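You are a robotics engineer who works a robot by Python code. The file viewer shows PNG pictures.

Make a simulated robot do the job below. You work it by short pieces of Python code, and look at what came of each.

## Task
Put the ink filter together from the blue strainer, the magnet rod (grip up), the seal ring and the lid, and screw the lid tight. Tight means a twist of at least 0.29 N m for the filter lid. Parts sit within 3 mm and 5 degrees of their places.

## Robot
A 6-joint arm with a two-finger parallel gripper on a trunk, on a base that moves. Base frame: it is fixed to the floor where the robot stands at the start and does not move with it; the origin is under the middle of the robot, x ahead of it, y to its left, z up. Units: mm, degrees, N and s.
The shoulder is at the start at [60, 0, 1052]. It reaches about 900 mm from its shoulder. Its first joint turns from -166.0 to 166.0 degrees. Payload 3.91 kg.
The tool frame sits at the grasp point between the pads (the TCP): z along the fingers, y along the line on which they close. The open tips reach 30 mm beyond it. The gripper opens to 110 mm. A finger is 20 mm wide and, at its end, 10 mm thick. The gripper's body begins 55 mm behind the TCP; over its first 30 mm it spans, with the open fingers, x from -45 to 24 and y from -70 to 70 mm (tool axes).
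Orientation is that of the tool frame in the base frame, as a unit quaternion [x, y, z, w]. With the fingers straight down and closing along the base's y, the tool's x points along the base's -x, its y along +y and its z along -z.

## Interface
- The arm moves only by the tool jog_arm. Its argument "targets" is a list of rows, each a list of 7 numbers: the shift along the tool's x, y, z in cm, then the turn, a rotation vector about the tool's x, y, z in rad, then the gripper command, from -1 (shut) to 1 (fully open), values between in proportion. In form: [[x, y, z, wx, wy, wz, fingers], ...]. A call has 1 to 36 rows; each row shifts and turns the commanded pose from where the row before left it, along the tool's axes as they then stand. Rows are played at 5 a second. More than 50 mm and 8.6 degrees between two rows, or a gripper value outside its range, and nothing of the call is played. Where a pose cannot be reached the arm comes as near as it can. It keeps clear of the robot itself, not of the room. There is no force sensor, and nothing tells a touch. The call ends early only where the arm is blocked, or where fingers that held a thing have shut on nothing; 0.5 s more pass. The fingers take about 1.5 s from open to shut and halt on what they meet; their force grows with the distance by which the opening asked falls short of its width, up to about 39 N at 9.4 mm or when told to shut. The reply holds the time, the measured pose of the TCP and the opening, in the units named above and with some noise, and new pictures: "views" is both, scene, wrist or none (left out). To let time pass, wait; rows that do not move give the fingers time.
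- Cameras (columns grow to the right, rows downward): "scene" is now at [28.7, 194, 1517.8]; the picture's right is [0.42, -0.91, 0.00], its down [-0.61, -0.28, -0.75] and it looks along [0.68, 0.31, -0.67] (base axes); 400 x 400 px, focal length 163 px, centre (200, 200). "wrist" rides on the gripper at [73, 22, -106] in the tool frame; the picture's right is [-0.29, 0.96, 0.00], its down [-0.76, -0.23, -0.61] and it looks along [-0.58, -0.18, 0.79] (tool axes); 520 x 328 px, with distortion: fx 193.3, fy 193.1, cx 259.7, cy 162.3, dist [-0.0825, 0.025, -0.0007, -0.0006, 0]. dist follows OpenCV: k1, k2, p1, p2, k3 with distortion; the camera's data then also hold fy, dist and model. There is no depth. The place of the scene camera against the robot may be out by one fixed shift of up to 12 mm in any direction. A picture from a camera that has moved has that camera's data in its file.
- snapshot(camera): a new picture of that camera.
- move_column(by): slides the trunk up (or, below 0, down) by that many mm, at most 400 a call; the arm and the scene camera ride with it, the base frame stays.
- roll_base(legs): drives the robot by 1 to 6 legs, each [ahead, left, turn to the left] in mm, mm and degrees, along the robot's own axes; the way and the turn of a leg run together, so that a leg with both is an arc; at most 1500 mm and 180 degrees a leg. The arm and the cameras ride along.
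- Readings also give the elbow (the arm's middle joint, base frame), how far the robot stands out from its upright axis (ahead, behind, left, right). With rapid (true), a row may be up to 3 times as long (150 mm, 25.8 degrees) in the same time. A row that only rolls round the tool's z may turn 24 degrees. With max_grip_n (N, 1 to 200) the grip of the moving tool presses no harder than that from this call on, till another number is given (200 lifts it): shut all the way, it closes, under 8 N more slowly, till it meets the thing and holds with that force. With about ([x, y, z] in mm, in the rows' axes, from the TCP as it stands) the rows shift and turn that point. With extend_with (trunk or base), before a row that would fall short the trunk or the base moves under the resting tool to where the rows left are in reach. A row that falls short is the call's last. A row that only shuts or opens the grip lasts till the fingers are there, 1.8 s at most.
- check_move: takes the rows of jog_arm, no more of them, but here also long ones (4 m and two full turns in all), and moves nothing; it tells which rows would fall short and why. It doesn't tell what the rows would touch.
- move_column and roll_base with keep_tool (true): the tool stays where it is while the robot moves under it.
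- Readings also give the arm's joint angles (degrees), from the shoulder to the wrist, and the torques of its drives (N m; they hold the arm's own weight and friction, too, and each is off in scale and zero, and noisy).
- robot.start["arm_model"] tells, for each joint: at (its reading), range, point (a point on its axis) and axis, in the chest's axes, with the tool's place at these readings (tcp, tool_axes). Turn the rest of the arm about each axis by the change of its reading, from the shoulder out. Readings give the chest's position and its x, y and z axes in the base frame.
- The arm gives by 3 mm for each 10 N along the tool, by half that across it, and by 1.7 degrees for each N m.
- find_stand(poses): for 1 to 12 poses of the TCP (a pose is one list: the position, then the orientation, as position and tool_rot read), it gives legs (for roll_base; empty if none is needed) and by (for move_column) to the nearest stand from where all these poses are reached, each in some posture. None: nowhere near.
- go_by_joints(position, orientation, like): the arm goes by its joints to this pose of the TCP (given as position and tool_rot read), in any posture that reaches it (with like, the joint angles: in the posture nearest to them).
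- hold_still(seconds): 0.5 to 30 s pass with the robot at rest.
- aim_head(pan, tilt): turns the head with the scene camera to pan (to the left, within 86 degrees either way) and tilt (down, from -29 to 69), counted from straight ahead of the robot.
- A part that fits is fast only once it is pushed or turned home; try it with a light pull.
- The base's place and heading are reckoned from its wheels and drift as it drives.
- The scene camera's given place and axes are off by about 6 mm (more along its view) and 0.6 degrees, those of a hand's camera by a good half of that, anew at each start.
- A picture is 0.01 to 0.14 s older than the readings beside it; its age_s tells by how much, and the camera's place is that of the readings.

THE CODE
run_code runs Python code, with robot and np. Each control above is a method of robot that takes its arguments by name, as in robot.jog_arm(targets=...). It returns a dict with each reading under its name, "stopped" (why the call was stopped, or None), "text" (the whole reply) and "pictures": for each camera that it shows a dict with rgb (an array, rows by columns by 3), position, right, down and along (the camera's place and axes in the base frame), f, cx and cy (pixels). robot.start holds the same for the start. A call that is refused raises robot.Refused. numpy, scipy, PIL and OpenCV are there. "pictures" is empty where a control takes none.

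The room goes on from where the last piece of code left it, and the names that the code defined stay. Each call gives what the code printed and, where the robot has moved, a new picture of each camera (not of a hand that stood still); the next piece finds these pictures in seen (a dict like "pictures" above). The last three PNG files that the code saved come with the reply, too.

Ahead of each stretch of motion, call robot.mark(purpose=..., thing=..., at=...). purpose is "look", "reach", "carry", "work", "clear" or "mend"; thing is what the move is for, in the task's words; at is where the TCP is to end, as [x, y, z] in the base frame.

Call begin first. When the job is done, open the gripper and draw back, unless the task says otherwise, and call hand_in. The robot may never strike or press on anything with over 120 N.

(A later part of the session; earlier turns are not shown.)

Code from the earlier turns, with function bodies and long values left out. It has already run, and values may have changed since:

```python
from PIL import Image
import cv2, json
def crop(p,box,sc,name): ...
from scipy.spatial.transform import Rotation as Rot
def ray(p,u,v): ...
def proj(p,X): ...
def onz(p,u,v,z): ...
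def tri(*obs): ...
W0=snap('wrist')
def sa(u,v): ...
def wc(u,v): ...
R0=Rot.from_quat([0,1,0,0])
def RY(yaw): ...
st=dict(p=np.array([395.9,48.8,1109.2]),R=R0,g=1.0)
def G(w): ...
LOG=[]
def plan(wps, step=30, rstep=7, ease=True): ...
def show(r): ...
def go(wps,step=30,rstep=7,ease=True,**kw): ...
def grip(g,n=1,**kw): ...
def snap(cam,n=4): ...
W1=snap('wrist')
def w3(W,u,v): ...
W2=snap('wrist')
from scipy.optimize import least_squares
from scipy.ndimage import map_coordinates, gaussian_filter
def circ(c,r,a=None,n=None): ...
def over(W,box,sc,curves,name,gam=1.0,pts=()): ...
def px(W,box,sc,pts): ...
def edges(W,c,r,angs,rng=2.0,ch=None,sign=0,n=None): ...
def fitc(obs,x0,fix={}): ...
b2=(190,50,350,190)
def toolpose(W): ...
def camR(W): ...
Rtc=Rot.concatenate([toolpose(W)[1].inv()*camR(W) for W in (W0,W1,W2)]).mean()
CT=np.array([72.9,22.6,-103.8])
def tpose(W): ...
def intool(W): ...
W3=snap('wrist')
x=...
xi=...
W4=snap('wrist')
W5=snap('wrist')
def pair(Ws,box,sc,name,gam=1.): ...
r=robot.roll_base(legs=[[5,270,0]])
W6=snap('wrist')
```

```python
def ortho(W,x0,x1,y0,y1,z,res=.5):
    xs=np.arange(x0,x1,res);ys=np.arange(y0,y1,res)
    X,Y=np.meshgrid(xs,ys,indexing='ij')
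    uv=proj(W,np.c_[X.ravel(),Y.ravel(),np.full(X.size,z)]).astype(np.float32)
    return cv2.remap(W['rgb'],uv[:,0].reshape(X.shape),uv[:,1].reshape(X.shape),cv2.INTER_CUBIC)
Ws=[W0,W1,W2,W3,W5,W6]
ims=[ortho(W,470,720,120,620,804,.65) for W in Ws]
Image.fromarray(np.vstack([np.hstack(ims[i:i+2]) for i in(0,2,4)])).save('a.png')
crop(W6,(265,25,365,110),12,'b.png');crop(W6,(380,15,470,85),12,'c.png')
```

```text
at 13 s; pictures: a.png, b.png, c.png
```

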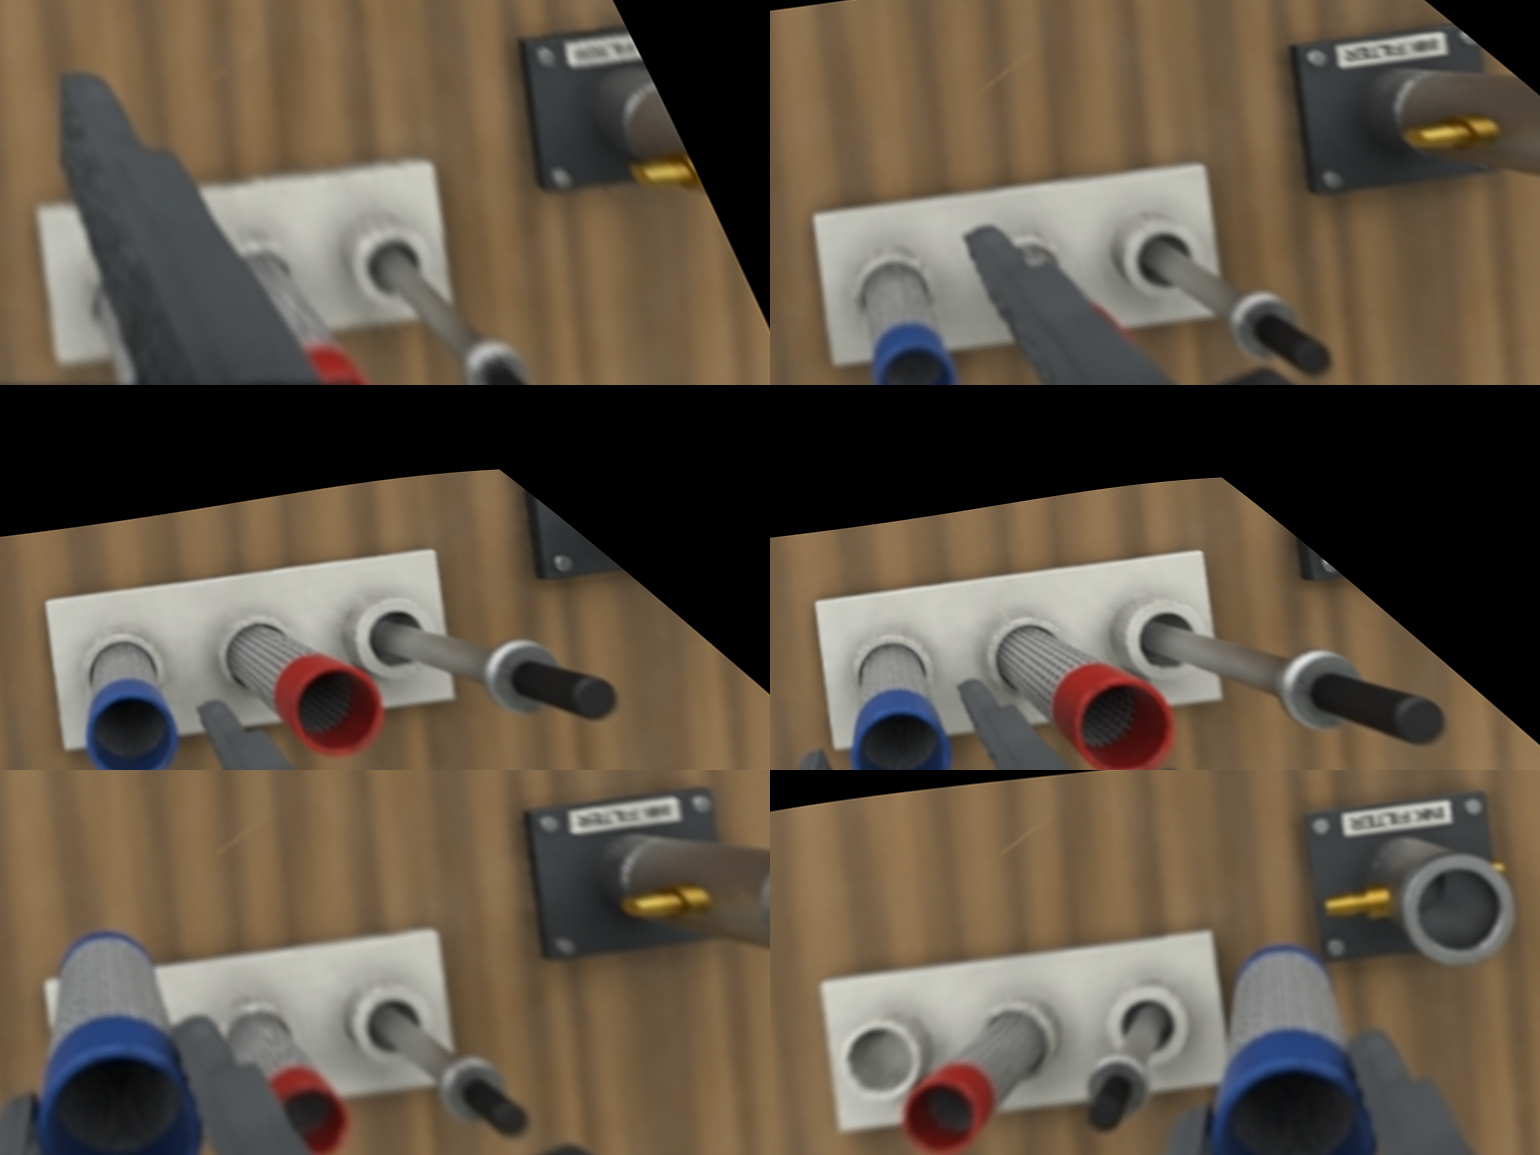

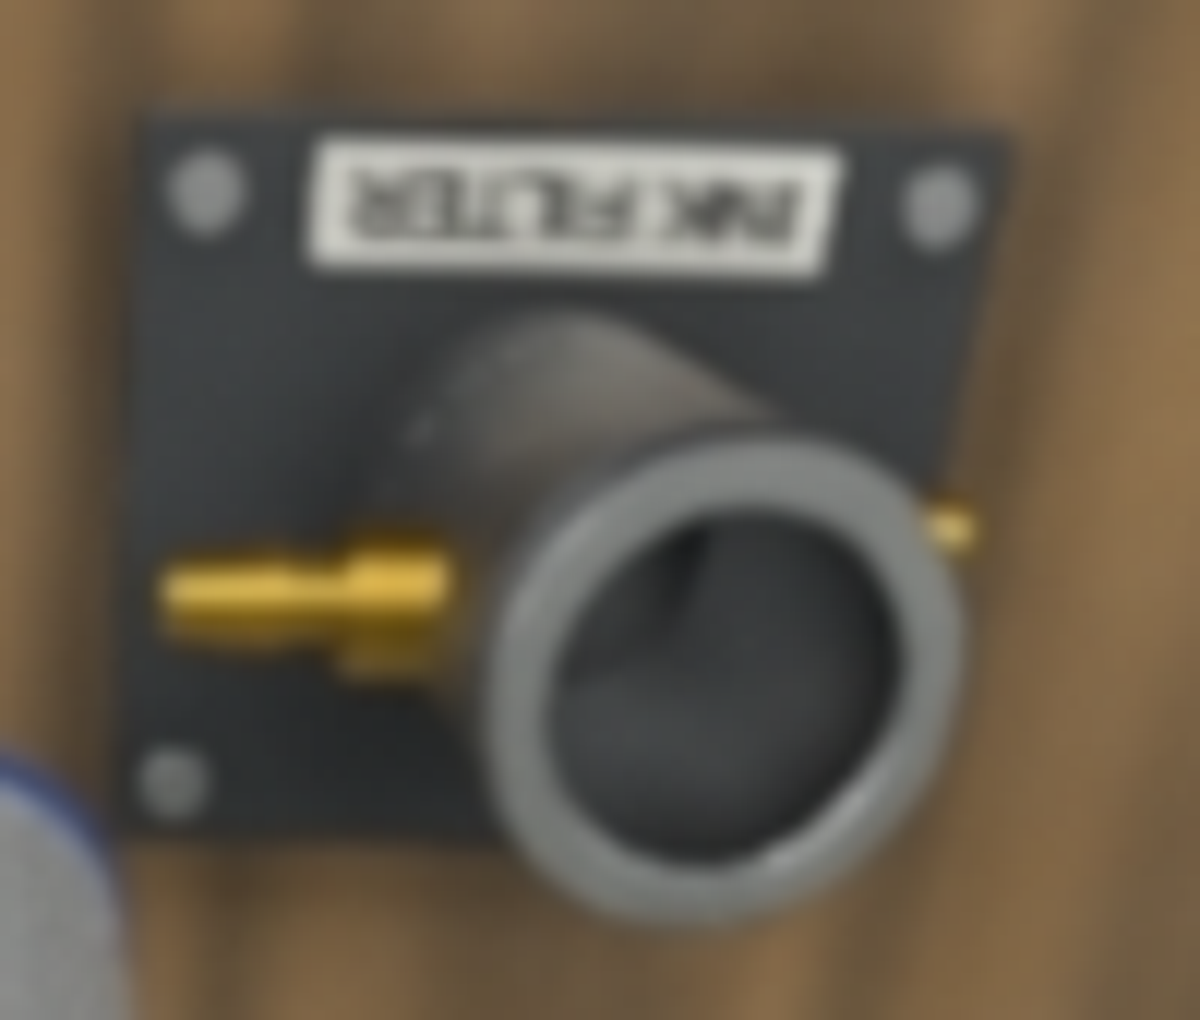

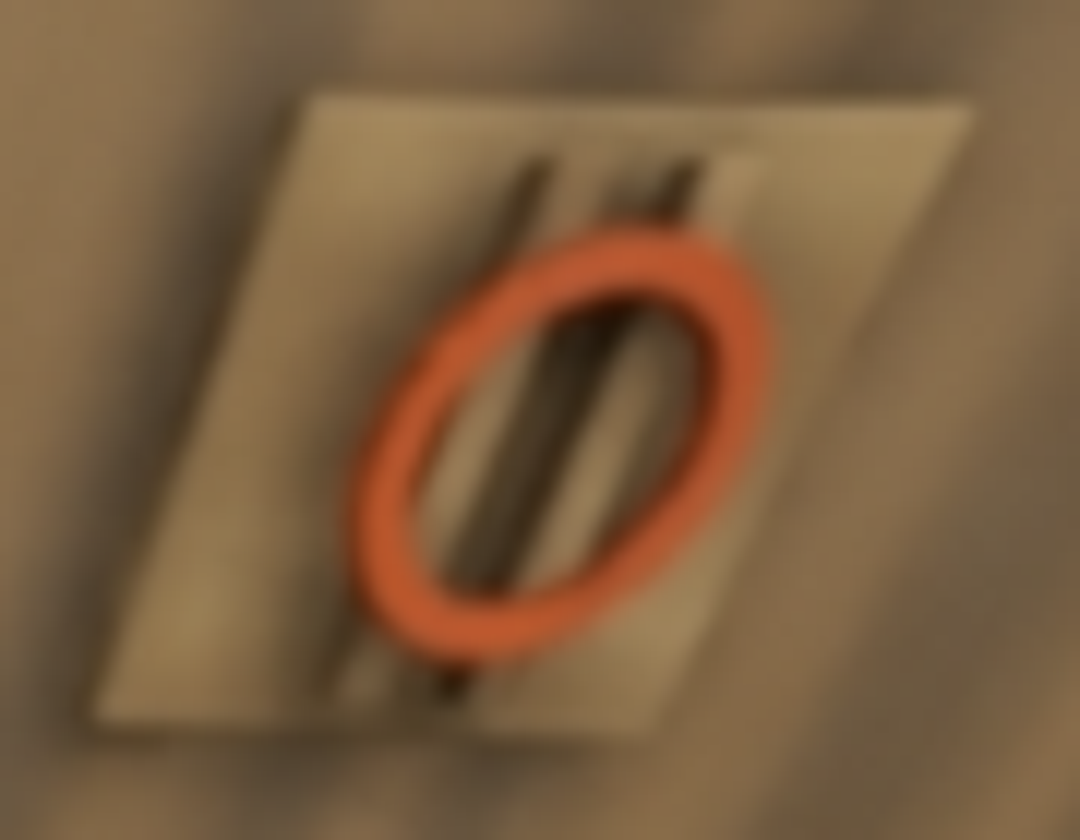

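```python
from scipy.ndimage import spline_filter
V={};F={};OB={}
def addview(n,W,stand):
    W['F']=[spline_filter(gaussian_filter(W['rgb'][...,k].astype(float),.5)) for k in range(3)]
    V[n]=dict(W=W,stand=stand,d=np.zeros(6),R=camR(W))
PAR=dict(m=np.zeros(6),s={0:np.array([0.,4,0]),1:np.zeros(3)});REF=1
def cam(n,m=None,s=None,d=None):
    v=V[n];m=PAR['m'] if m is None else m;s=PAR['s'][v['stand']] if s is None else s;d=v['d'] if d is None else d
    Rt=v['R']*Rtc.inv();p=v['W']['position']+Rt.apply(m[:3])+d[:3]
    R=Rot.from_rotvec(np.radians(d[3:]))*Rt*Rot.from_rotvec(np.radians(m[3:]))*Rtc
    Z=Rot.from_euler('z',s[2],degrees=True);c=np.array([540,530,0.])
    p=Z.apply(p-c)+c+[s[0],s[1],0];M=(Z*R).as_matrix()
    W=dict(v['W']);W.update(position=p,right=M[:,0],down=M[:,1],along=M[:,2]);return W
def tcam(W,m=None):
    m=PAR['m'] if m is None else m
    U=dict(W);M=(Rot.from_rotvec(np.radians(m[3:]))*Rtc).as_matrix();U.update(position=CT+m[:3],right=M[:,0],down=M[:,1],along=M[:,2]);return U
def nrm(W,uv):
    K=np.array([[W['f'],0,W['cx']],[0,W['fy'],W['cy']],[0,0,1.]])
    x=cv2.undistortPointsIter(np.array(uv,float).reshape(-1,1,2),K,np.array(W['dist']),None,None,(3,100,1e-9))[:,0]
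    return np.c_[x,np.ones(len(x))]
LUM=np.array([.3,.59,.11])
def find(W,P,N,ch,rng=2.,mn=4):
    if 'F' not in W: W['F']=[spline_filter(gaussian_filter(W['rgb'][...,k].astype(float),.5)) for k in range(3)]
    T=np.c_[-N[:,1],N[:,0],0*N[:,0]]
    uv=proj(W,P);t=proj(W,P+.1*T)-uv;o=proj(W,P+.1*N)-uv
    nn=np.c_[t[:,1],-t[:,0]];nn/=np.linalg.norm(nn,axis=1)[:,None];nn*=np.sign((nn*o).sum(1))[:,None]
    s=np.arange(-rng,rng+.01,.05);out=[]
    for a,b in zip(uv,nn):
        if not(3<a[0]<516 and 3<a[1]<324): continue
        q=a+s[:,None]*b
        v=np.array([map_coordinates(W['F'][k],[q[:,1],q[:,0]],order=3,prefilter=False) for k in range(3)]).T
        m=np.gradient(v,axis=0)*20@np.array(ch,float);i=np.argmax(m)
        if 0<i<len(s)-1 and m[i]>mn: out.append(q[i])
    return np.array(out).reshape(-1,2)
def samp(f,sel=None):
    x=f['x']
    if f['k']=='c':
        a=np.arange(0,360,10.) if sel is None else np.array(sel,float);P=circ(x[:3],x[3],a);return P,circ([0,0,0],1,a)
    e=np.array([np.cos(np.radians(x[3])),np.sin(np.radians(x[3])),0]);g=np.array([-e[1],e[0],0]);P=[];N=[]
    for k,(n,t,h,l) in enumerate(((-e,g,x[4],x[5]),(e,g,x[4],x[5]),(-g,e,x[5],x[4]),(g,e,x[5],x[4]))):
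        for s in np.linspace(-1,1,8 if l>15 else 3)*(l-5): P.append(x[:3]+n*h+t*s);N.append(n)
    return np.array(P),np.array(N)
def detect(vn,fn,rng=2.,sel=None,mn=None):
    f=F[fn];W=cam(vn);uv=find(W,*samp(f,sel),f['ch'],rng,mn or f.get('mn',4))
    if len(uv): OB[vn,fn]=(uv,nrm(W,uv))
def setpt(vn,fn,uv): OB[vn,fn]=(np.array([uv]),nrm(V[vn]['W'],[uv]))
def resid(W,k,x,n):
    D=n@np.array([W['right'],W['down'],W['along']]);t=(x[2]-W['position'][2])/D[:,2];P=W['position']+D*t[:,None];sc=193/t
    if k=='p': return ((P-x[:3])[:,:2]*sc[:,None]).ravel()*1.5
    if k=='c': return (np.hypot(P[:,0]-x[0],P[:,1]-x[1])-x[3])*sc
    c,s=np.cos(np.radians(x[3])),np.sin(np.radians(x[3]));a=(P[:,0]-x[0])*c+(P[:,1]-x[1])*s;b=-(P[:,0]-x[0])*s+(P[:,1]-x[1])*c
    return np.maximum(abs(a)-x[4],abs(b)-x[5])*sc
TIPS=[(110,(170,100),[(183,353),(260,490),(1229,68),(1247,245)]),(71,(170,25),[(340,910),(415,1048),(1030,722)]),(61,b2,[(225,699),(298,835),(820,537)])]
TN=[(w,nrm(W0,[o[1:] for o in px(W0,b,8,p)])) for w,b,p in TIPS]
def tipres(m,e):
    U=tcam(W0,m);out=[]
    for w,n in TN:
        D=n@np.array([U['right'],U['down'],U['along']]);P=U['position']+D*((30-U['position'][2])/D[:,2])[:,None]
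        hx=10+e[0];hy=w/2+e[1];out.append((P[:,:2]-np.array([[hx,-hy],[-hx,-hy],[hx,hy],[-hx,hy]])[:len(P)]).ravel()/.4)
    return np.r_[np.concatenate(out),e[0]/1,e[1]/.4]
def BA(verbose=True):
    vs=list(V);fs=[f for f in F if any(k[1]==f for k in OB)];ss=[s for s in PAR['s'] if s!=REF]
    x0=np.concatenate([PAR['m'],[0,0]]+[PAR['s'][s] for s in ss]+[V[v]['d'] for v in vs]+[F[f]['x'] for f in fs])
    def un(x):
        i=8;S={REF:np.zeros(3)};D={};X={}
        for s in ss:S[s]=x[i:i+3];i+=3
        for v in vs:D[v]=x[i:i+6];i+=6
        for f in fs:n=len(F[f]['x']);X[f]=x[i:i+n];i+=n
        return x[:6],x[6:8],S,D,X
    cache={}
    def fun(x):
        m,e,S,D,X=un(x);C={}
        for v in vs:
            key=(v,m.tobytes(),S[V[v]['stand']].tobytes(),D[v].tobytes())
            if key not in cache: cache[key]=cam(v,m,S[V[v]['stand']],D[v])
            C[v]=cache[key]
        r=np.concatenate([resid(C[v],F[f]['k'],X[f],n) for (v,f),(uv,n) in OB.items()])/.4
        r=np.sign(r)*np.sqrt(np.log1p(r*r))
        return np.concatenate([r,tipres(m,e),m[:3]/3,m[3:]/.35]+[S[s]/[15,15,1.5] for s in ss]+[D[v]/[.6,.6,.6,.06,.06,.06] for v in vs])
    s=least_squares(fun,x0,max_nfev=25);m,e,S,D,X=un(s.x)
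    sd=un(np.sqrt(np.diag(np.linalg.pinv(s.jac.T@s.jac))))
    PAR['m']=m;PAR['s']=S
    for v in vs:V[v]['d']=D[v]
    for f in fs:F[f]['x']=X[f]
    if verbose:
        np.set_printoptions(suppress=True,precision=2,linewidth=150)
        print('mount',m,sd[0],'e',e,'stands',S)
        for v in vs:print(v,D[v],{f:round(float(np.median(abs(resid(cam(v),F[f]['k'],X[f],n)))),2) for (vv,f),(uv,n) in OB.items() if vv==v})
        for f in fs:print(f,X[f],'sd',sd[4][f])
for n,W,s_ in(('0',W0,0),('1',W1,0),('2',W2,0),('3',W3,0),('5',W5,0),('6',W6,1)): addview(n,W,s_)
F['tray']=dict(k='r',x=np.array([642.,286,802,7.4,49,127]),ch=-LUM,mn=15)
F['label']=dict(k='r',x=np.array([500.,528,803,7.2,9,35.5]),ch=-LUM,mn=15)
F['hin']=dict(k='c',x=np.array([541,531,912,20.]),ch=LUM)
F['blue0']=dict(k='c',x=np.array([653,202.6,897.5,15.65]),ch=[0,0,1])
print(tri(px(W6,(265,25),12,[(725,686)])[0],px(cam('5'),(390,55),10,[(980,626)])[0]))
F['hin']['x'][:3]=tri(px(W6,(265,25),12,[(725,686)])[0],px(cam('5'),(390,55),10,[(980,626)])[0])[0]
def screw(vn,fn,z=None):
    W=cam(vn);x=F[fn]['x'].copy()
    for it in range(4):
        O=ortho(W,x[0]-8,x[0]+8.01,x[1]-8,x[1]+8.01,x[2],.5).astype(float)@LUM
        g=np.arange(-8,8.01,.5);X,Y=np.meshgrid(g,g,indexing='ij');rr=np.hypot(X,Y)
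        bg=np.median(O[(rr>6.5)&(rr<8)]);pk=np.percentile(O[rr<4],50);w=np.clip((O-bg)/max(pk-bg,5),0.15,.8)-.15;w*=rr<7.5
        x[0]+=(w*X).sum()/w.sum();x[1]+=(w*Y).sum()/w.sum()
    setpt(vn,fn,proj(W,x)[0])
F['s1']=dict(k='p',x=np.array([506.3,479,804.]));F['s2']=dict(k='p',x=np.array([585.5,488.5,804.]));F['s3']=dict(k='p',x=np.array([493.5,578,804.]))
for rng in (3,1.5):
    for v in V: detect(v,'tray',rng)
    for v in '156': detect(v,'label',rng)
    for v in '56': detect(v,'hin',rng)
    for v in '123': detect(v,'blue0',1.5)
    for v in '0156': screw(v,'s1')
    for v in '01256': screw(v,'s2')
    for v in '56': screw(v,'s3')
    BA(rng<2)
```

```text
(array([536.8, 530.2, 908.1]), [0.8, 0.8])
mount [ 3.09  2.79 -4.88  0.18 -0.01 -0.25] [0.63 0.35 0.98 0.08 0.13 0.12] e [-0.6   0.25] stands {1: array([0., 0., 0.]), 0: array([ 1.32, -1.33, -0.21])}
0 [-0.28  0.15 -0.26 -0.01  0.04  0.04] {'tray': 0.1, 's1': 0.19, 's2': 0.07}
1 [-0.58  0.03  0.56  0.    0.02  0.05] {'tray': 0.11, 'label': 0.05, 'blue0': 0.14, 's1': 0.14, 's2': 0.12}
2 [ 0.09 -0.17 -0.3   0.03 -0.03 -0.05] {'tray': 0.1, 'blue0': 0.1, 's2': 0.15}
3 [0.07 0.31 0.25 0.01 0.03 0.02] {'tray': 0.06, 'blue0': 0.11}
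5 [ 0.72 -0.31 -0.13 -0.01 -0.05 -0.05] {'tray': 0.1, 'label': 0.11, 'hin': 0.27, 's1': 0.13, 's2': 0.21, 's3': 0.06}
6 [-0.    0.   -0.13 -0.02  0.01  0.  ] {'tray': 0.09, 'label': 0.06, 'hin': 0.2, 's1': 0.13, 's2': 0.06, 's3': 0.05}
tray [640.29 283.5  801.89   7.58  50.55 131.23] sd [1.26 1.02 1.48 0.16 0.2  0.43]
label [497.43 528.62 803.64   7.62   7.67  35.99] sd [1.02 0.88 1.68 0.31 0.1  0.2 ]
hin [535.92 533.54 905.61  19.04] sd [0.95 0.81 1.45 0.11]
blue0 [649.74 198.38 901.7   15.79] sd [1.44 1.14 1.68 0.14]
s1 [502.58 478.51 804.23] sd [1.05 0.89 1.69]
s2 [582.44 488.67 804.38] sd [1.1  0.93 1.61]
s3 [489.23 578.92 803.39] sd [1.08 1.16 1.92]
at 13 s; pictures: none, as the robot has not moved
```

```python
def fitcirc(Ws,x,angs,ch,fix={},rng=2,it=3,mn=3):
    for i in range(it):
        ob=[]
        for W in Ws:
            ob+=[(W,*q) for q in find(W,circ(x[:3],x[3],angs),circ([0,0,0],1,angs),ch,rng,mn)]
        x,e,n=fitc(ob,x,fix)
    return x,e,n
T6=tcam(W6)
xi,e,n=fitcirc([T6],[0,0,15,15.8],np.arange(0,360,8.),[0,0,1],{3:15.79});print('top in',xi,e,n)
for zb in (110,114.5):
    xb,e,n=fitcirc([T6],[0,0,zb,18.5],np.arange(-45,85,6.),[1,0,-1],{2:zb});print('bottom',xb,e,n)
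    xb,e,n=fitcirc([T6],[0,0,zb,18.5],np.arange(-45,85,6.),LUM,{2:zb});print('bottom lum',xb,e,n)
over(T6,(220,75,300,175),12,[circ(xi[:3],xi[3]),circ(xi[:3],18.6),circ([xi[0],xi[1],114.5],18.6),circ([xi[0],xi[1],xi[2]+16],18.6),circ([xi[0],xi[1],70],18.6)],'a.png')
h=F['hin']['x']
over(cam('5'),(390,55,520,145),10,[circ(h[:3],h[3]),circ(h[:3],26),circ([h[0],h[1],803],26),circ([h[0],h[1],815],26),circ([h[0],h[1],893],26)],'b.png')
for v in '56':
    print(v,fitcirc([cam(v)],[*h[:3],26],np.arange(-60,140,8.),[0.3,0,-1],{2:h[2]}),fitcirc([cam(v)],h,np.arange(0,360,8.),LUM,{2:h[2]}))
```

```text
top in [ 1.3   0.06 14.64 15.79] 0.24 44
bottom [ -1.79  -0.07 110.    20.13] 0.12 22
bottom lum [ -4.12  -1.11 110.    22.3 ] 0.07 10
bottom [ -3.42  -0.61 114.5   20.57] 0.12 22
bottom lum [ -6.08  -1.72 114.5   23.06] 0.07 10
5 (array([534.78, 532.43, 905.61,  26.56]), 0.86, 25) (array([535.81, 533.44, 905.61,  18.59]), 0.35, 45)
6 (array([536.08, 533.59, 905.61,  26.2 ]), 0.2, 25) (array([535.88, 533.59, 905.61,  19.29]), 0.23, 45)
at 13 s; pictures: a.png, b.png
```

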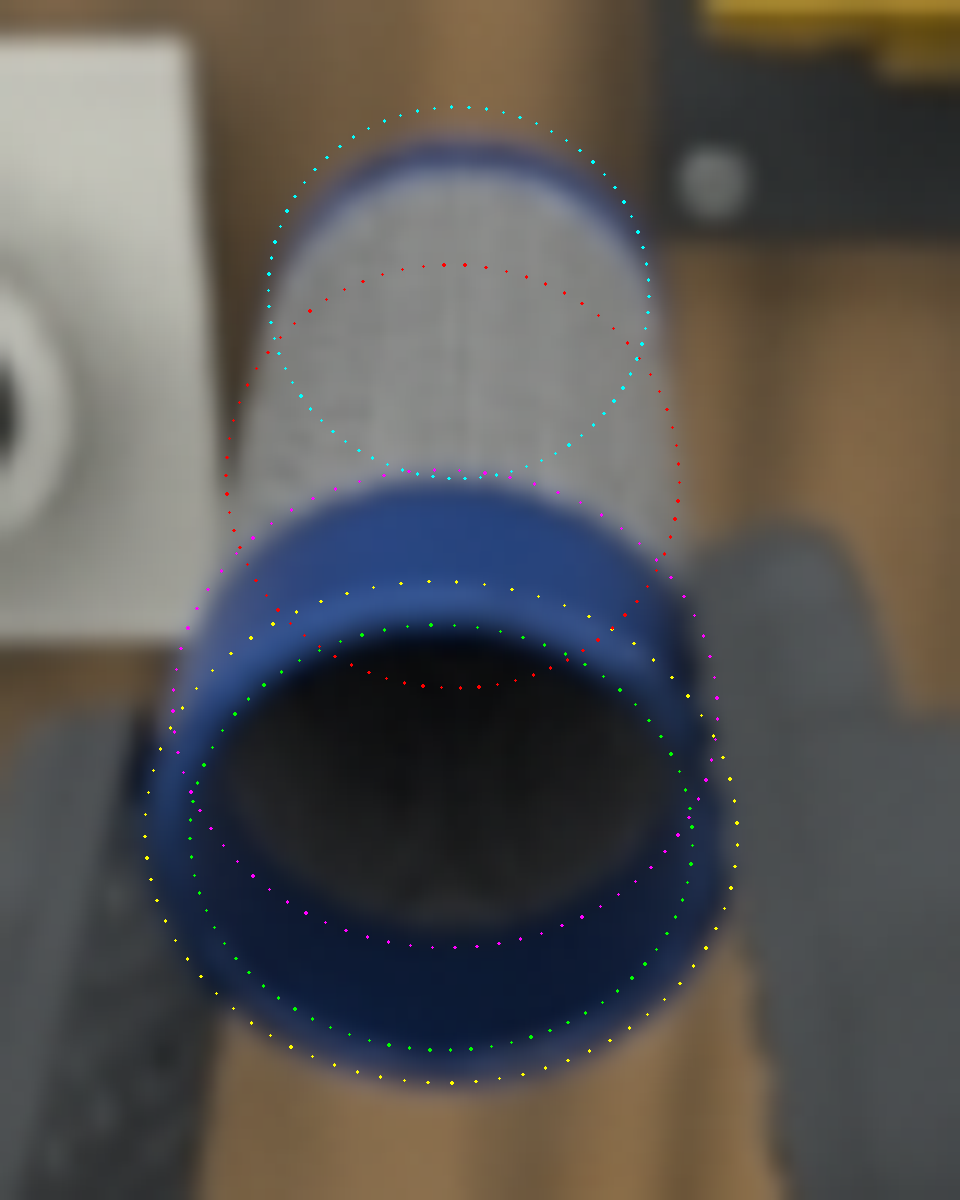

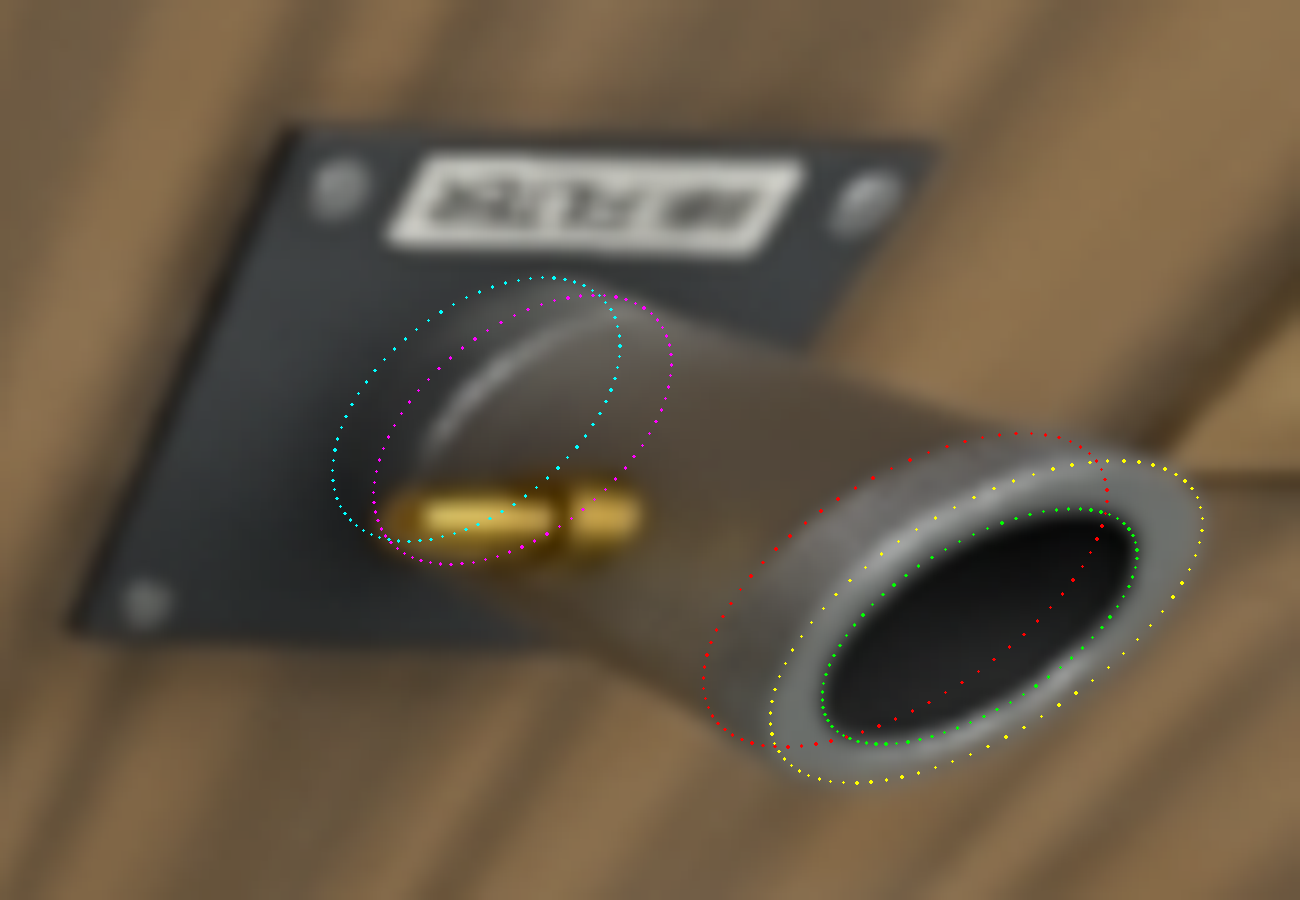

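```python
def shift(A,B,box):
    a=A['rgb'].astype(float)@LUM;b=B['rgb'].astype(float)@LUM
    a=a-gaussian_filter(a,2.5);b=b-gaussian_filter(b,2.5)
    Y,X=np.mgrid[box[1]:box[3],box[0]:box[2]];t=a[Y,X];bf=spline_filter(b);best=(-1,)
    for du in np.arange(-2.5,2.51,.1):
        for dv in np.arange(-2.5,2.51,.1):
            c=np.corrcoef(t.ravel(),map_coordinates(bf,[Y+dv,X+du],prefilter=False).ravel())[0,1]
            if c>best[0]:best=(round(c,3),round(du,2),round(dv,2))
    return best
for B in (W4,W6):
    print([shift(W3,B,b) for b in((250,96,267,103),(247,103,270,110),(245,122,270,137),(245,150,270,162))])
C6=cam('6');b=F['blue0']['x']
over(C6,(100,80,240,145),10,[circ([b[0],b[1],817],20),circ([b[0],b[1],809],20),circ([b[0],b[1],817],24),circ([b[0],b[1],802],24)],'a.png')
crop(W6,(100,80,240,145),10,'b.png')
pair([W3,W4,W6],(232,78,284,135),10,'c.png')
```

```text
[(np.float64(0.614), np.float64(-0.2), np.float64(2.5)), (np.float64(0.639), np.float64(-0.2), np.float64(0.4)), (np.float64(0.984), np.float64(-1.0), np.float64(0.9)), (np.float64(0.887), np.float64(-0.4), np.float64(0.8))]
[(np.float64(0.685), np.float64(-0.1), np.float64(-1.3)), (np.float64(0.641), np.float64(-0.2), np.float64(0.3)), (np.float64(0.978), np.float64(-1.0), np.float64(0.9)), (np.float64(0.8), np.float64(-0.7), np.float64(0.9))]
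at 13 s; pictures: a.png, b.png, c.png
```

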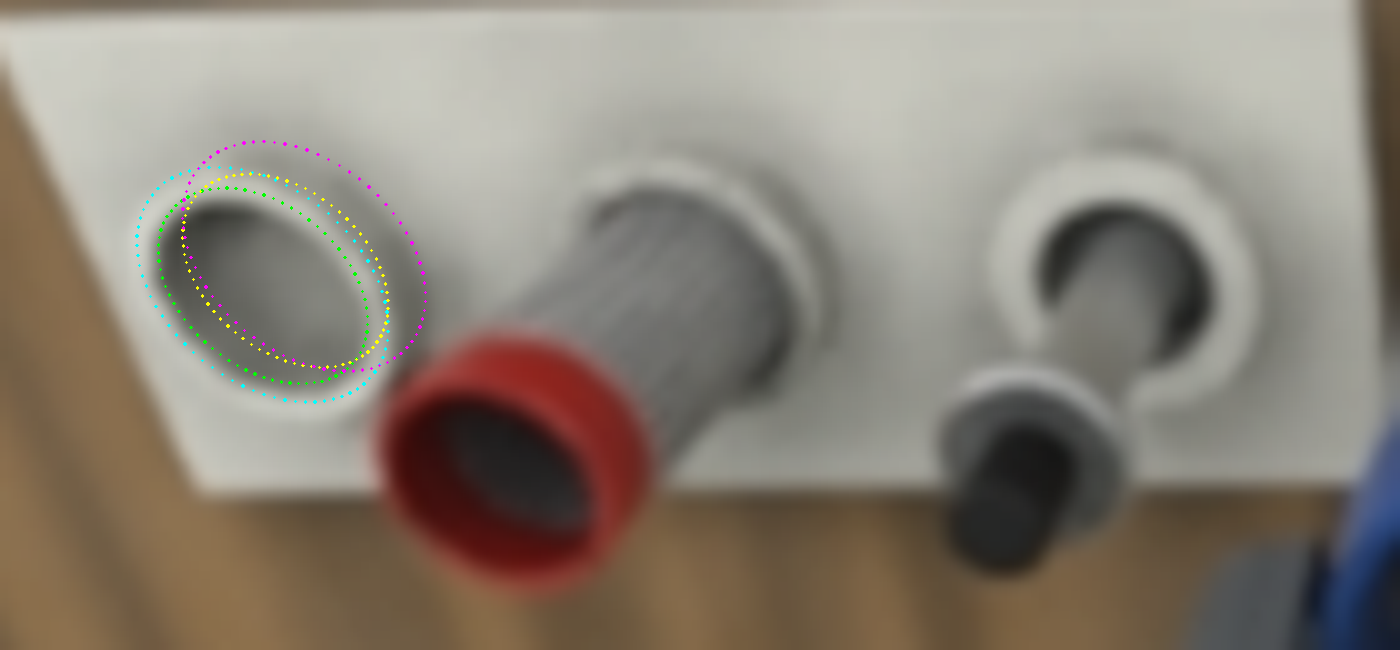

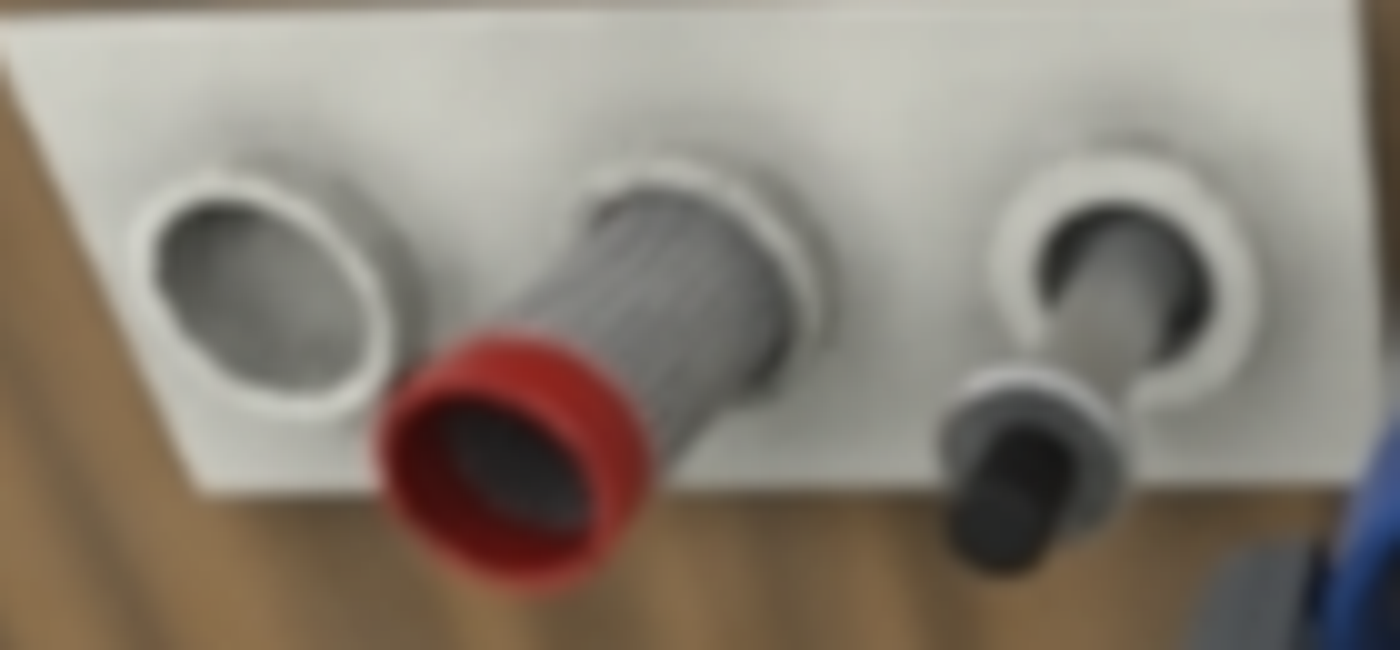

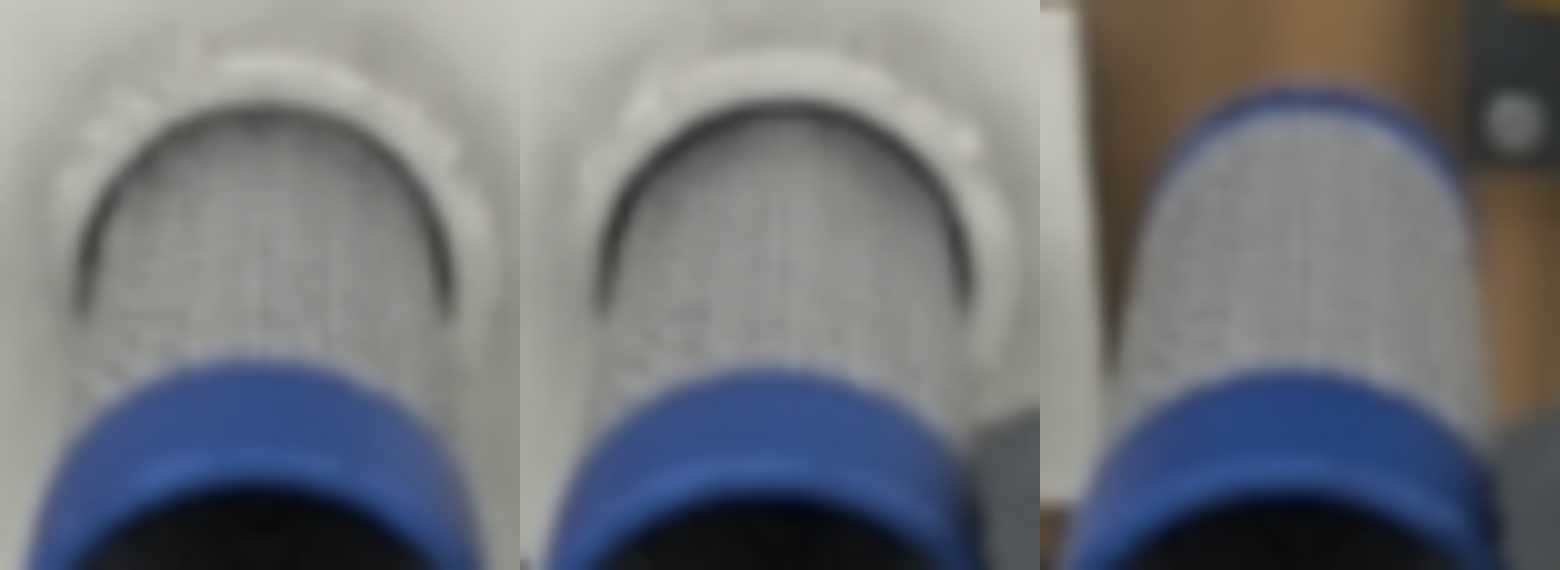

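```python
def farside(v,x,half=85,step=8):
    d=np.array(x[:2])-cam(v)['position'][:2];a=np.degrees(np.arctan2(d[1],d[0]));return a+np.arange(-half,half+.1,step)
C2,C3=cam('2'),cam('3')
rt=tri(px(C6,(100,80),10,[(500,483)])[0],w3(C2,1060,377));print('red',rt)
ro=tri(px(C6,(100,80),10,[(999,526)])[0],w3(C2,1366,411),w3(cam('1'),1170,490));print('rodtop',ro)
rf=tri(px(C6,(100,80),10,[(1033,468)])[0],w3(C2,1309,377));print('flange',rf)
rc=tri(px(C6,(100,80),10,[(1126,287)])[0],w3(C2,1186,299));print('rodcup',rc)
F['red']=dict(k='c',x=np.r_[rt[0],18.8],ch=[-1,1,0])
F['redin']=dict(k='c',x=np.r_[rt[0],16],ch=[1,0,0])
F['rodtop']=dict(k='c',x=np.r_[ro[0],7],ch=LUM)
F['rodcup']=dict(k='c',x=np.r_[rc[0],17],ch=LUM,mn=15)
F['bcup']=dict(k='c',x=np.array([651.8,198.5,817,20.]),ch=LUM,mn=10)
for rng in (2,1.5):
    for v in '236':
        detect(v,'red',rng,farside(v,F['red']['x'],75));detect(v,'redin',1.3)
    for v in '012356': detect(v,'rodtop',rng,farside(v,F['rodtop']['x'],90,20))
    for v in '12356': detect(v,'rodcup',rng,farside(v,F['rodcup']['x'],110,15)+180)
    detect('6','bcup',rng)
    for v in '23': detect(v,'bcup',rng,farside(v,F['bcup']['x'],90)+180)
    BA(rng<2)
```

```text
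red (array([640.3, 283.8, 896.7]), [0.3, 0.3])
rodtop (array([628.1, 368.8, 914.4]), [0.1, 0.5, 0.6])
flange (array([628.9, 368.6, 892.7]), [0.6, 0.6])
rodcup (array([628.3, 368.5, 819.9]), [0.1, 0.1])
mount [ 3.3   2.88 -4.83  0.2  -0.08 -0.24] [0.61 0.35 0.97 0.08 0.12 0.12] e [-0.58  0.27] stands {1: array([0., 0., 0.]), 0: array([ 1.45, -0.5 , -0.19])}
0 [-0.22  0.24 -0.38 -0.01  0.04  0.04] {'tray': 0.13, 's1': 0.2, 's2': 0.08, 'rodtop': 0.11}
1 [-0.71 -0.04  0.38  0.    0.03  0.04] {'tray': 0.08, 'label': 0.04, 'blue0': 0.18, 's1': 0.18, 's2': 0.12, 'rodtop': 0.11, 'rodcup': 0.18}
2 [ 0.24 -0.21 -0.31  0.04 -0.03 -0.05] {'tray': 0.07, 'blue0': 0.1, 's2': 0.08, 'red': 0.18, 'redin': 0.12, 'rodtop': 0.15, 'rodcup': 0.1, 'bcup': 0.1}
3 [0.02 0.38 0.2  0.   0.01 0.01] {'tray': 0.1, 'blue0': 0.1, 'red': 0.17, 'redin': 0.12, 'rodtop': 0.11, 'rodcup': 0.14, 'bcup': 0.1}
5 [ 0.67 -0.37 -0.02 -0.03 -0.05 -0.04] {'tray': 0.15, 'label': 0.07, 'hin': 0.27, 's1': 0.11, 's2': 0.23, 's3': 0.06, 'rodtop': 0.17, 'rodcup': 0.15}
6 [-0.    0.    0.12  0.01  0.01  0.  ] {'tray': 0.13, 'label': 0.04, 'hin': 0.2, 's1': 0.13, 's2': 0.05, 's3': 0.05, 'red': 0.16, 'redin': 0.17, 'rodtop': 0.1, 'rodcup': 0.12, 'bcup': 0.19}
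tray [640.4  284.03 802.64   7.59  50.44 130.89] sd [1.23 0.95 1.44 0.15 0.19 0.4 ]
label [497.67 528.81 804.     7.63   7.67  35.95] sd [1.   0.87 1.6  0.3  0.1  0.2 ]
hin [536.   533.63 906.07  19.03] sd [0.94 0.8  1.38 0.1 ]
blue0 [650.55 199.32 900.69  15.91] sd [1.35 1.07 1.5  0.12]
s1 [502.81 478.69 804.7 ] sd [1.03 0.88 1.61]
s2 [582.63 488.9  804.88] sd [1.07 0.9  1.55]
s3 [489.48 579.09 803.73] sd [1.06 1.15 1.84]
red [640.42 283.96 900.15  18.6 ] sd [1.16 0.89 1.29 0.22]
redin [639.97 283.85 899.46  16.04] sd [1.15 0.88 1.25 0.07]
rodtop [629.08 368.76 916.22   7.42] sd [1.06 0.78 1.23 0.12]
rodcup [629.15 368.4  820.2   16.79] sd [1.13 0.81 1.44 0.12]
bcup [651.12 199.42 820.08  20.31] sd [1.32 1.08 1.45 0.13]
at 13 s; pictures: none, as the robot has not moved
```

```python
def ypr(R): return (R*R0.inv()).as_euler('ZYX',degrees=True)
def btool(n):
    C=cam(n);R=camR(C)*(Rot.from_rotvec(np.radians(PAR['m'][3:]))*Rtc).inv();return C['position']-R.apply(CT+PAR['m'][:3]),R
for n in V: print(n,btool(n)[0],ypr(btool(n)[1]),V[n]['W']['last']['position'])
print(ypr(tpose(W4)[1]))
def rebase(n):
    p,R=btool(n);st['p']=p;st['R']=R
rebase('6')
r=go([([538,526,1045],None,None),([535.5,533.2,1028],RY(24.2),None)],step=20)
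W7=snap('wrist');addview('7',W7,1)
def hview(v,sel=None):
    for rng in (2.5,1.5):
        detect(v,'label',rng)
        for s_ in ('s1','s2','s3'): screw(v,s_)
        if sel is not None: detect(v,'hin',rng,sel)
        BA(False)
    p,R=btool(v);print(v,'tool',p,ypr(R),'d',V[v]['d'],'hin',F['hin']['x'],'rel',p-F['hin']['x'][:3])
    print({f:round(float(np.median(abs(resid(cam(v),F[f]['k'],F[f]['x'],n)))),2) for (vv,f),(uv,n) in OB.items() if vv==v})
crop(W7,(190,20,340,180),7,'a.png')
```

```text
0 [ 394.5    49.09 1109.38] [-0.25  0.1   0.01] [395.9, 48.8, 1109.2]
1 [ 569.86  168.15 1021.16] [24.67  0.26 -0.04] [568.8, 168.9, 1020.8]
2 [653.94 197.88 947.04] [24.68  0.38 -0.05] [654.2, 198.5, 948.0]
3 [651.77 199.44 916.58] [24.67  0.36 -0.09] [651.4, 200.6, 915.4]
5 [ 552.11  182.74 1059.08] [24.74  0.25 -0.05] [551.7, 183.3, 1058.6]
6 [ 560.04  448.68 1059.05] [24.16  0.36  0.02] [561.6, 447.9, 1058.4]
[24.92 -0.07  0.07]
t 14.8 pos [536.7, 534.9, 1026.5] cmd [ 535.5  533.2 1028. ] yaw/p/r [24.13 -0.31 -0.18] w 37.1 stop None
   q [-29.9, 41.4, 0.0, 63.0, -0.2, 75.4, 5.1] tq [-0.23, -18.07, -0.04, -7.66, 0.06, 0.04, 0.02] chest z 1050.9
at 15 s; pictures: scene, wrist, a.png
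```

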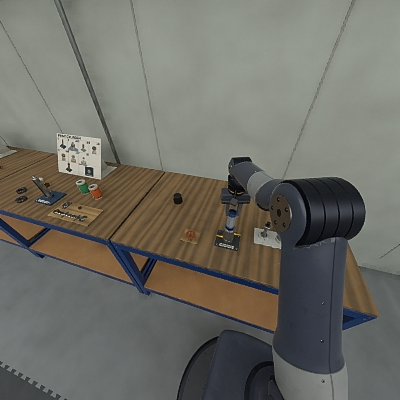

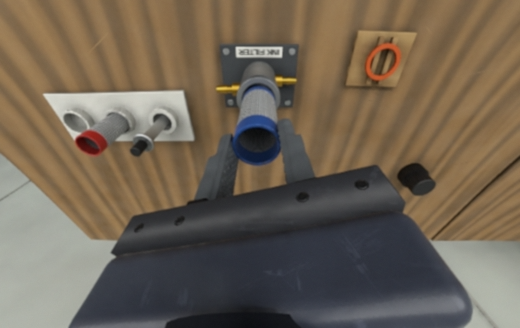

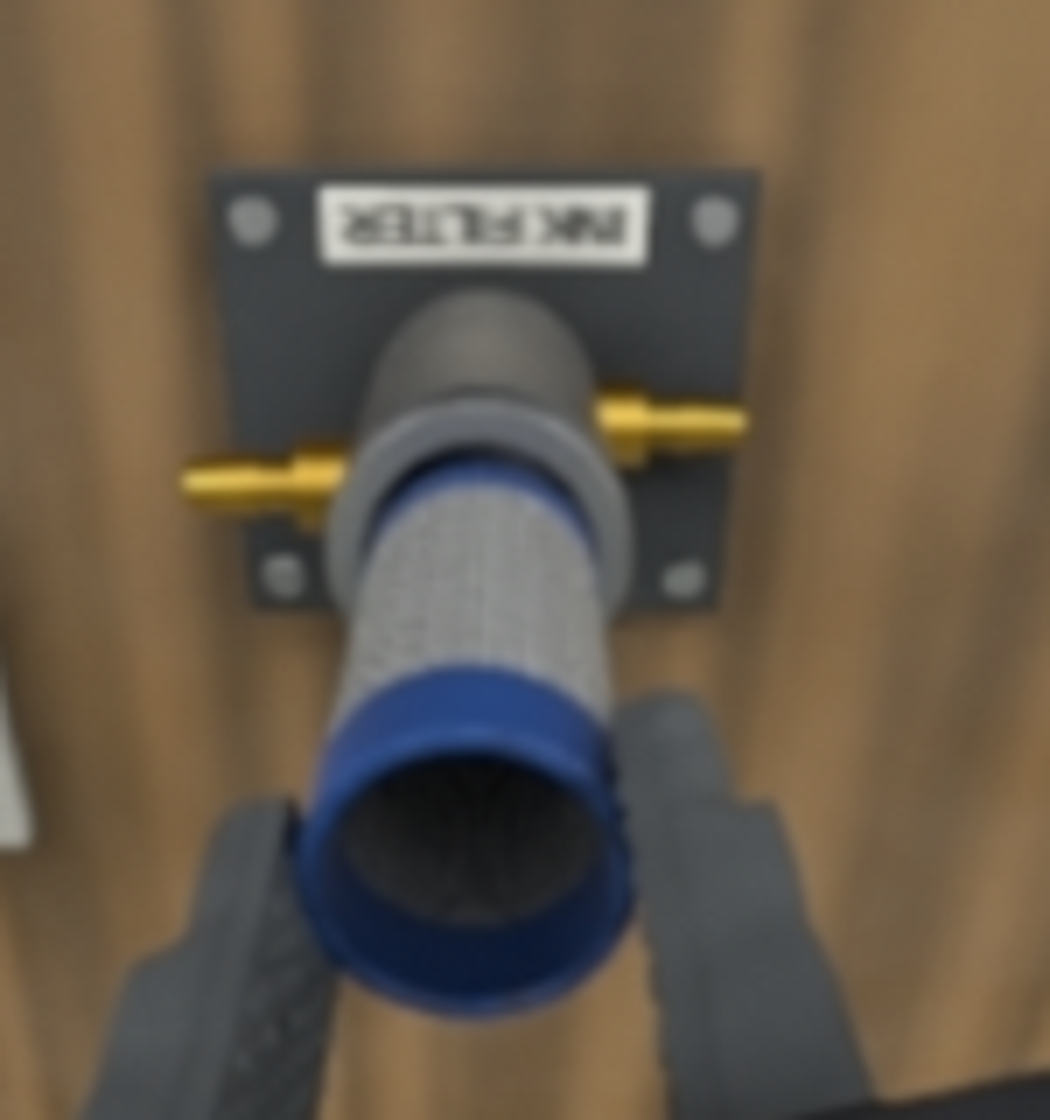

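```python
F['s4']=dict(k='p',x=F['s2']['x']+F['s3']['x']-F['s1']['x'])
for rng in (2.5,1.5):
    detect('7','tray',rng);detect('7','redin',1.3);detect('7','bcup',rng);detect('7','rodcup',rng,farside('7',F['rodcup']['x'],110,15)+180);detect('7','rodtop',rng,farside('7',F['rodtop']['x'],90,20))
    hview('7',np.arange(130,250,10))
print({k:F[k]['x'] for k in('s1','s2','s3','rodtop','redin','tray')},PAR['m'])
p,R=btool('7');T7=tcam(W7)
xi=fitcirc([T7],[0,0,16,16],np.arange(0,360,8.),[0,0,1],{3:16.02});print(xi)
xb=fitcirc([tcam(W6)],[0,0,113,18.3],np.arange(-45,85,6.),[1,0,-1],{2:113,3:18.3});print(xb)
top=p+R.apply(xi[0][:3]);bot=p+R.apply(xb[0][:3]);h=F['hin']['x'];print('top',top,'bot',bot,'h',h)
over(cam('7'),(225,65,295,125),16,[circ(h[:3],19.5),circ(h[:3],26),circ(bot,18.3)],'a.png')
```

```text
7 tool [ 535.69  534.73 1027.51] [24.19 -0.1  -0.16] d [-0.34 -0.44  0.14  0.03  0.07 -0.  ] hin [536.71 534.63 905.46  19.16] rel [ -1.02   0.1  122.06]
{'tray': 0.13, 'redin': 0.13, 'bcup': 0.19, 'rodcup': 0.1, 'rodtop': 0.07, 'label': 0.09, 's1': 0.1, 's2': 0.08, 's3': 0.14, 'hin': 0.13}
7 tool [ 535.68  534.72 1027.5 ] [24.19 -0.1  -0.16] d [-0.35 -0.45  0.12  0.03  0.07 -0.  ] hin [536.71 534.63 905.43  19.17] rel [ -1.03   0.09 122.07]
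{'tray': 0.13, 'redin': 0.15, 'bcup': 0.17, 'rodcup': 0.1, 'rodtop': 0.06, 'label': 0.09, 's1': 0.1, 's2': 0.08, 's3': 0.15, 'hin': 0.12}
{'s1': array([503.67, 479.33, 804.57]), 's2': array([583.49, 489.62, 804.72]), 's3': array([490.35, 579.62, 803.87]), 'rodtop': array([629.88, 369.2 , 916.16,   7.42]), 'redin': array([640.7 , 284.12, 899.45,  16.04]), 'tray': array([641.07, 284.35, 802.8 ,   7.56,  50.44, 130.88])} [ 3.34  2.8  -4.84  0.16 -0.09 -0.23]
(array([ 0.04, -0.4 , 16.79, 16.02]), 0.24, 45)
(array([ -0.69,   0.41, 113.  ,  18.3 ]), 0.44, 22)
top [ 535.86  534.31 1010.71] bot [536.45 535.17 914.5 ] h [536.71 534.63 905.43  19.17]
at 15 s; pictures: a.png
```

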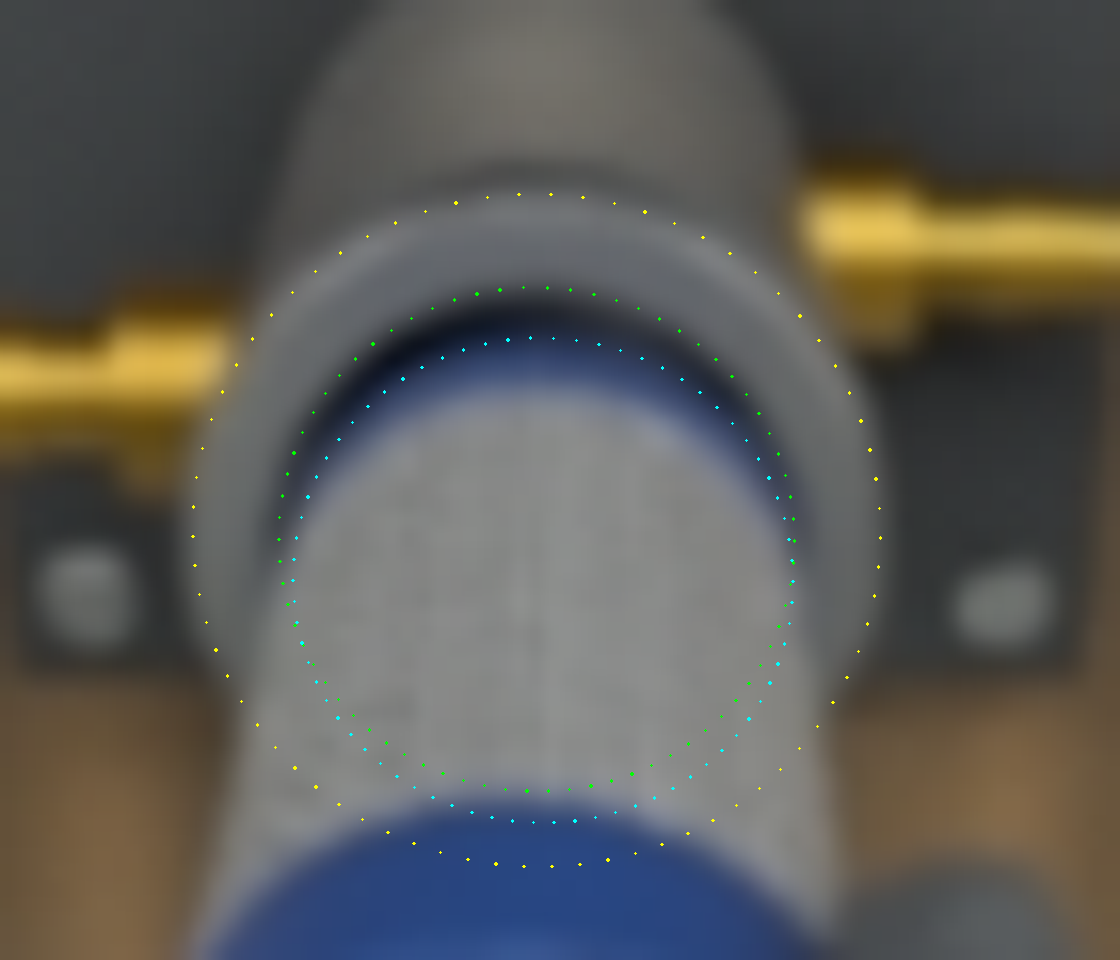

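```python
rebase('7')
r=go([([536.1,534.5,1008],None,None)],step=5)
W8=snap('wrist');print(tpose(W8)[0],ypr(tpose(W8)[1]))
print(fitcirc([tcam(W8)],[0,0,16,16],np.arange(0,360,8.),[0,0,1],{3:16.02}))
crop(W8,(205,55,315,175),9,'a.png')
```

```text
t 16.3 pos [536.8, 534.3, 1006.9] cmd [ 536.1  534.5 1008. ] yaw/p/r [24.24  0.02 -0.11] w 37.1 stop None
   q [-29.7, 42.6, 0.0, 64.3, 0.0, 73.0, 4.8] tq [0.71, -19.17, -0.07, -7.29, -0.23, -0.17, -0.02] chest z 1050.9
[ 537.73  534.12 1008.62] [24.16  0.14  0.  ]
(array([ 0.21, -0.28, 16.44, 16.02]), 0.24, 44)
at 16 s; pictures: scene, wrist, a.png
```

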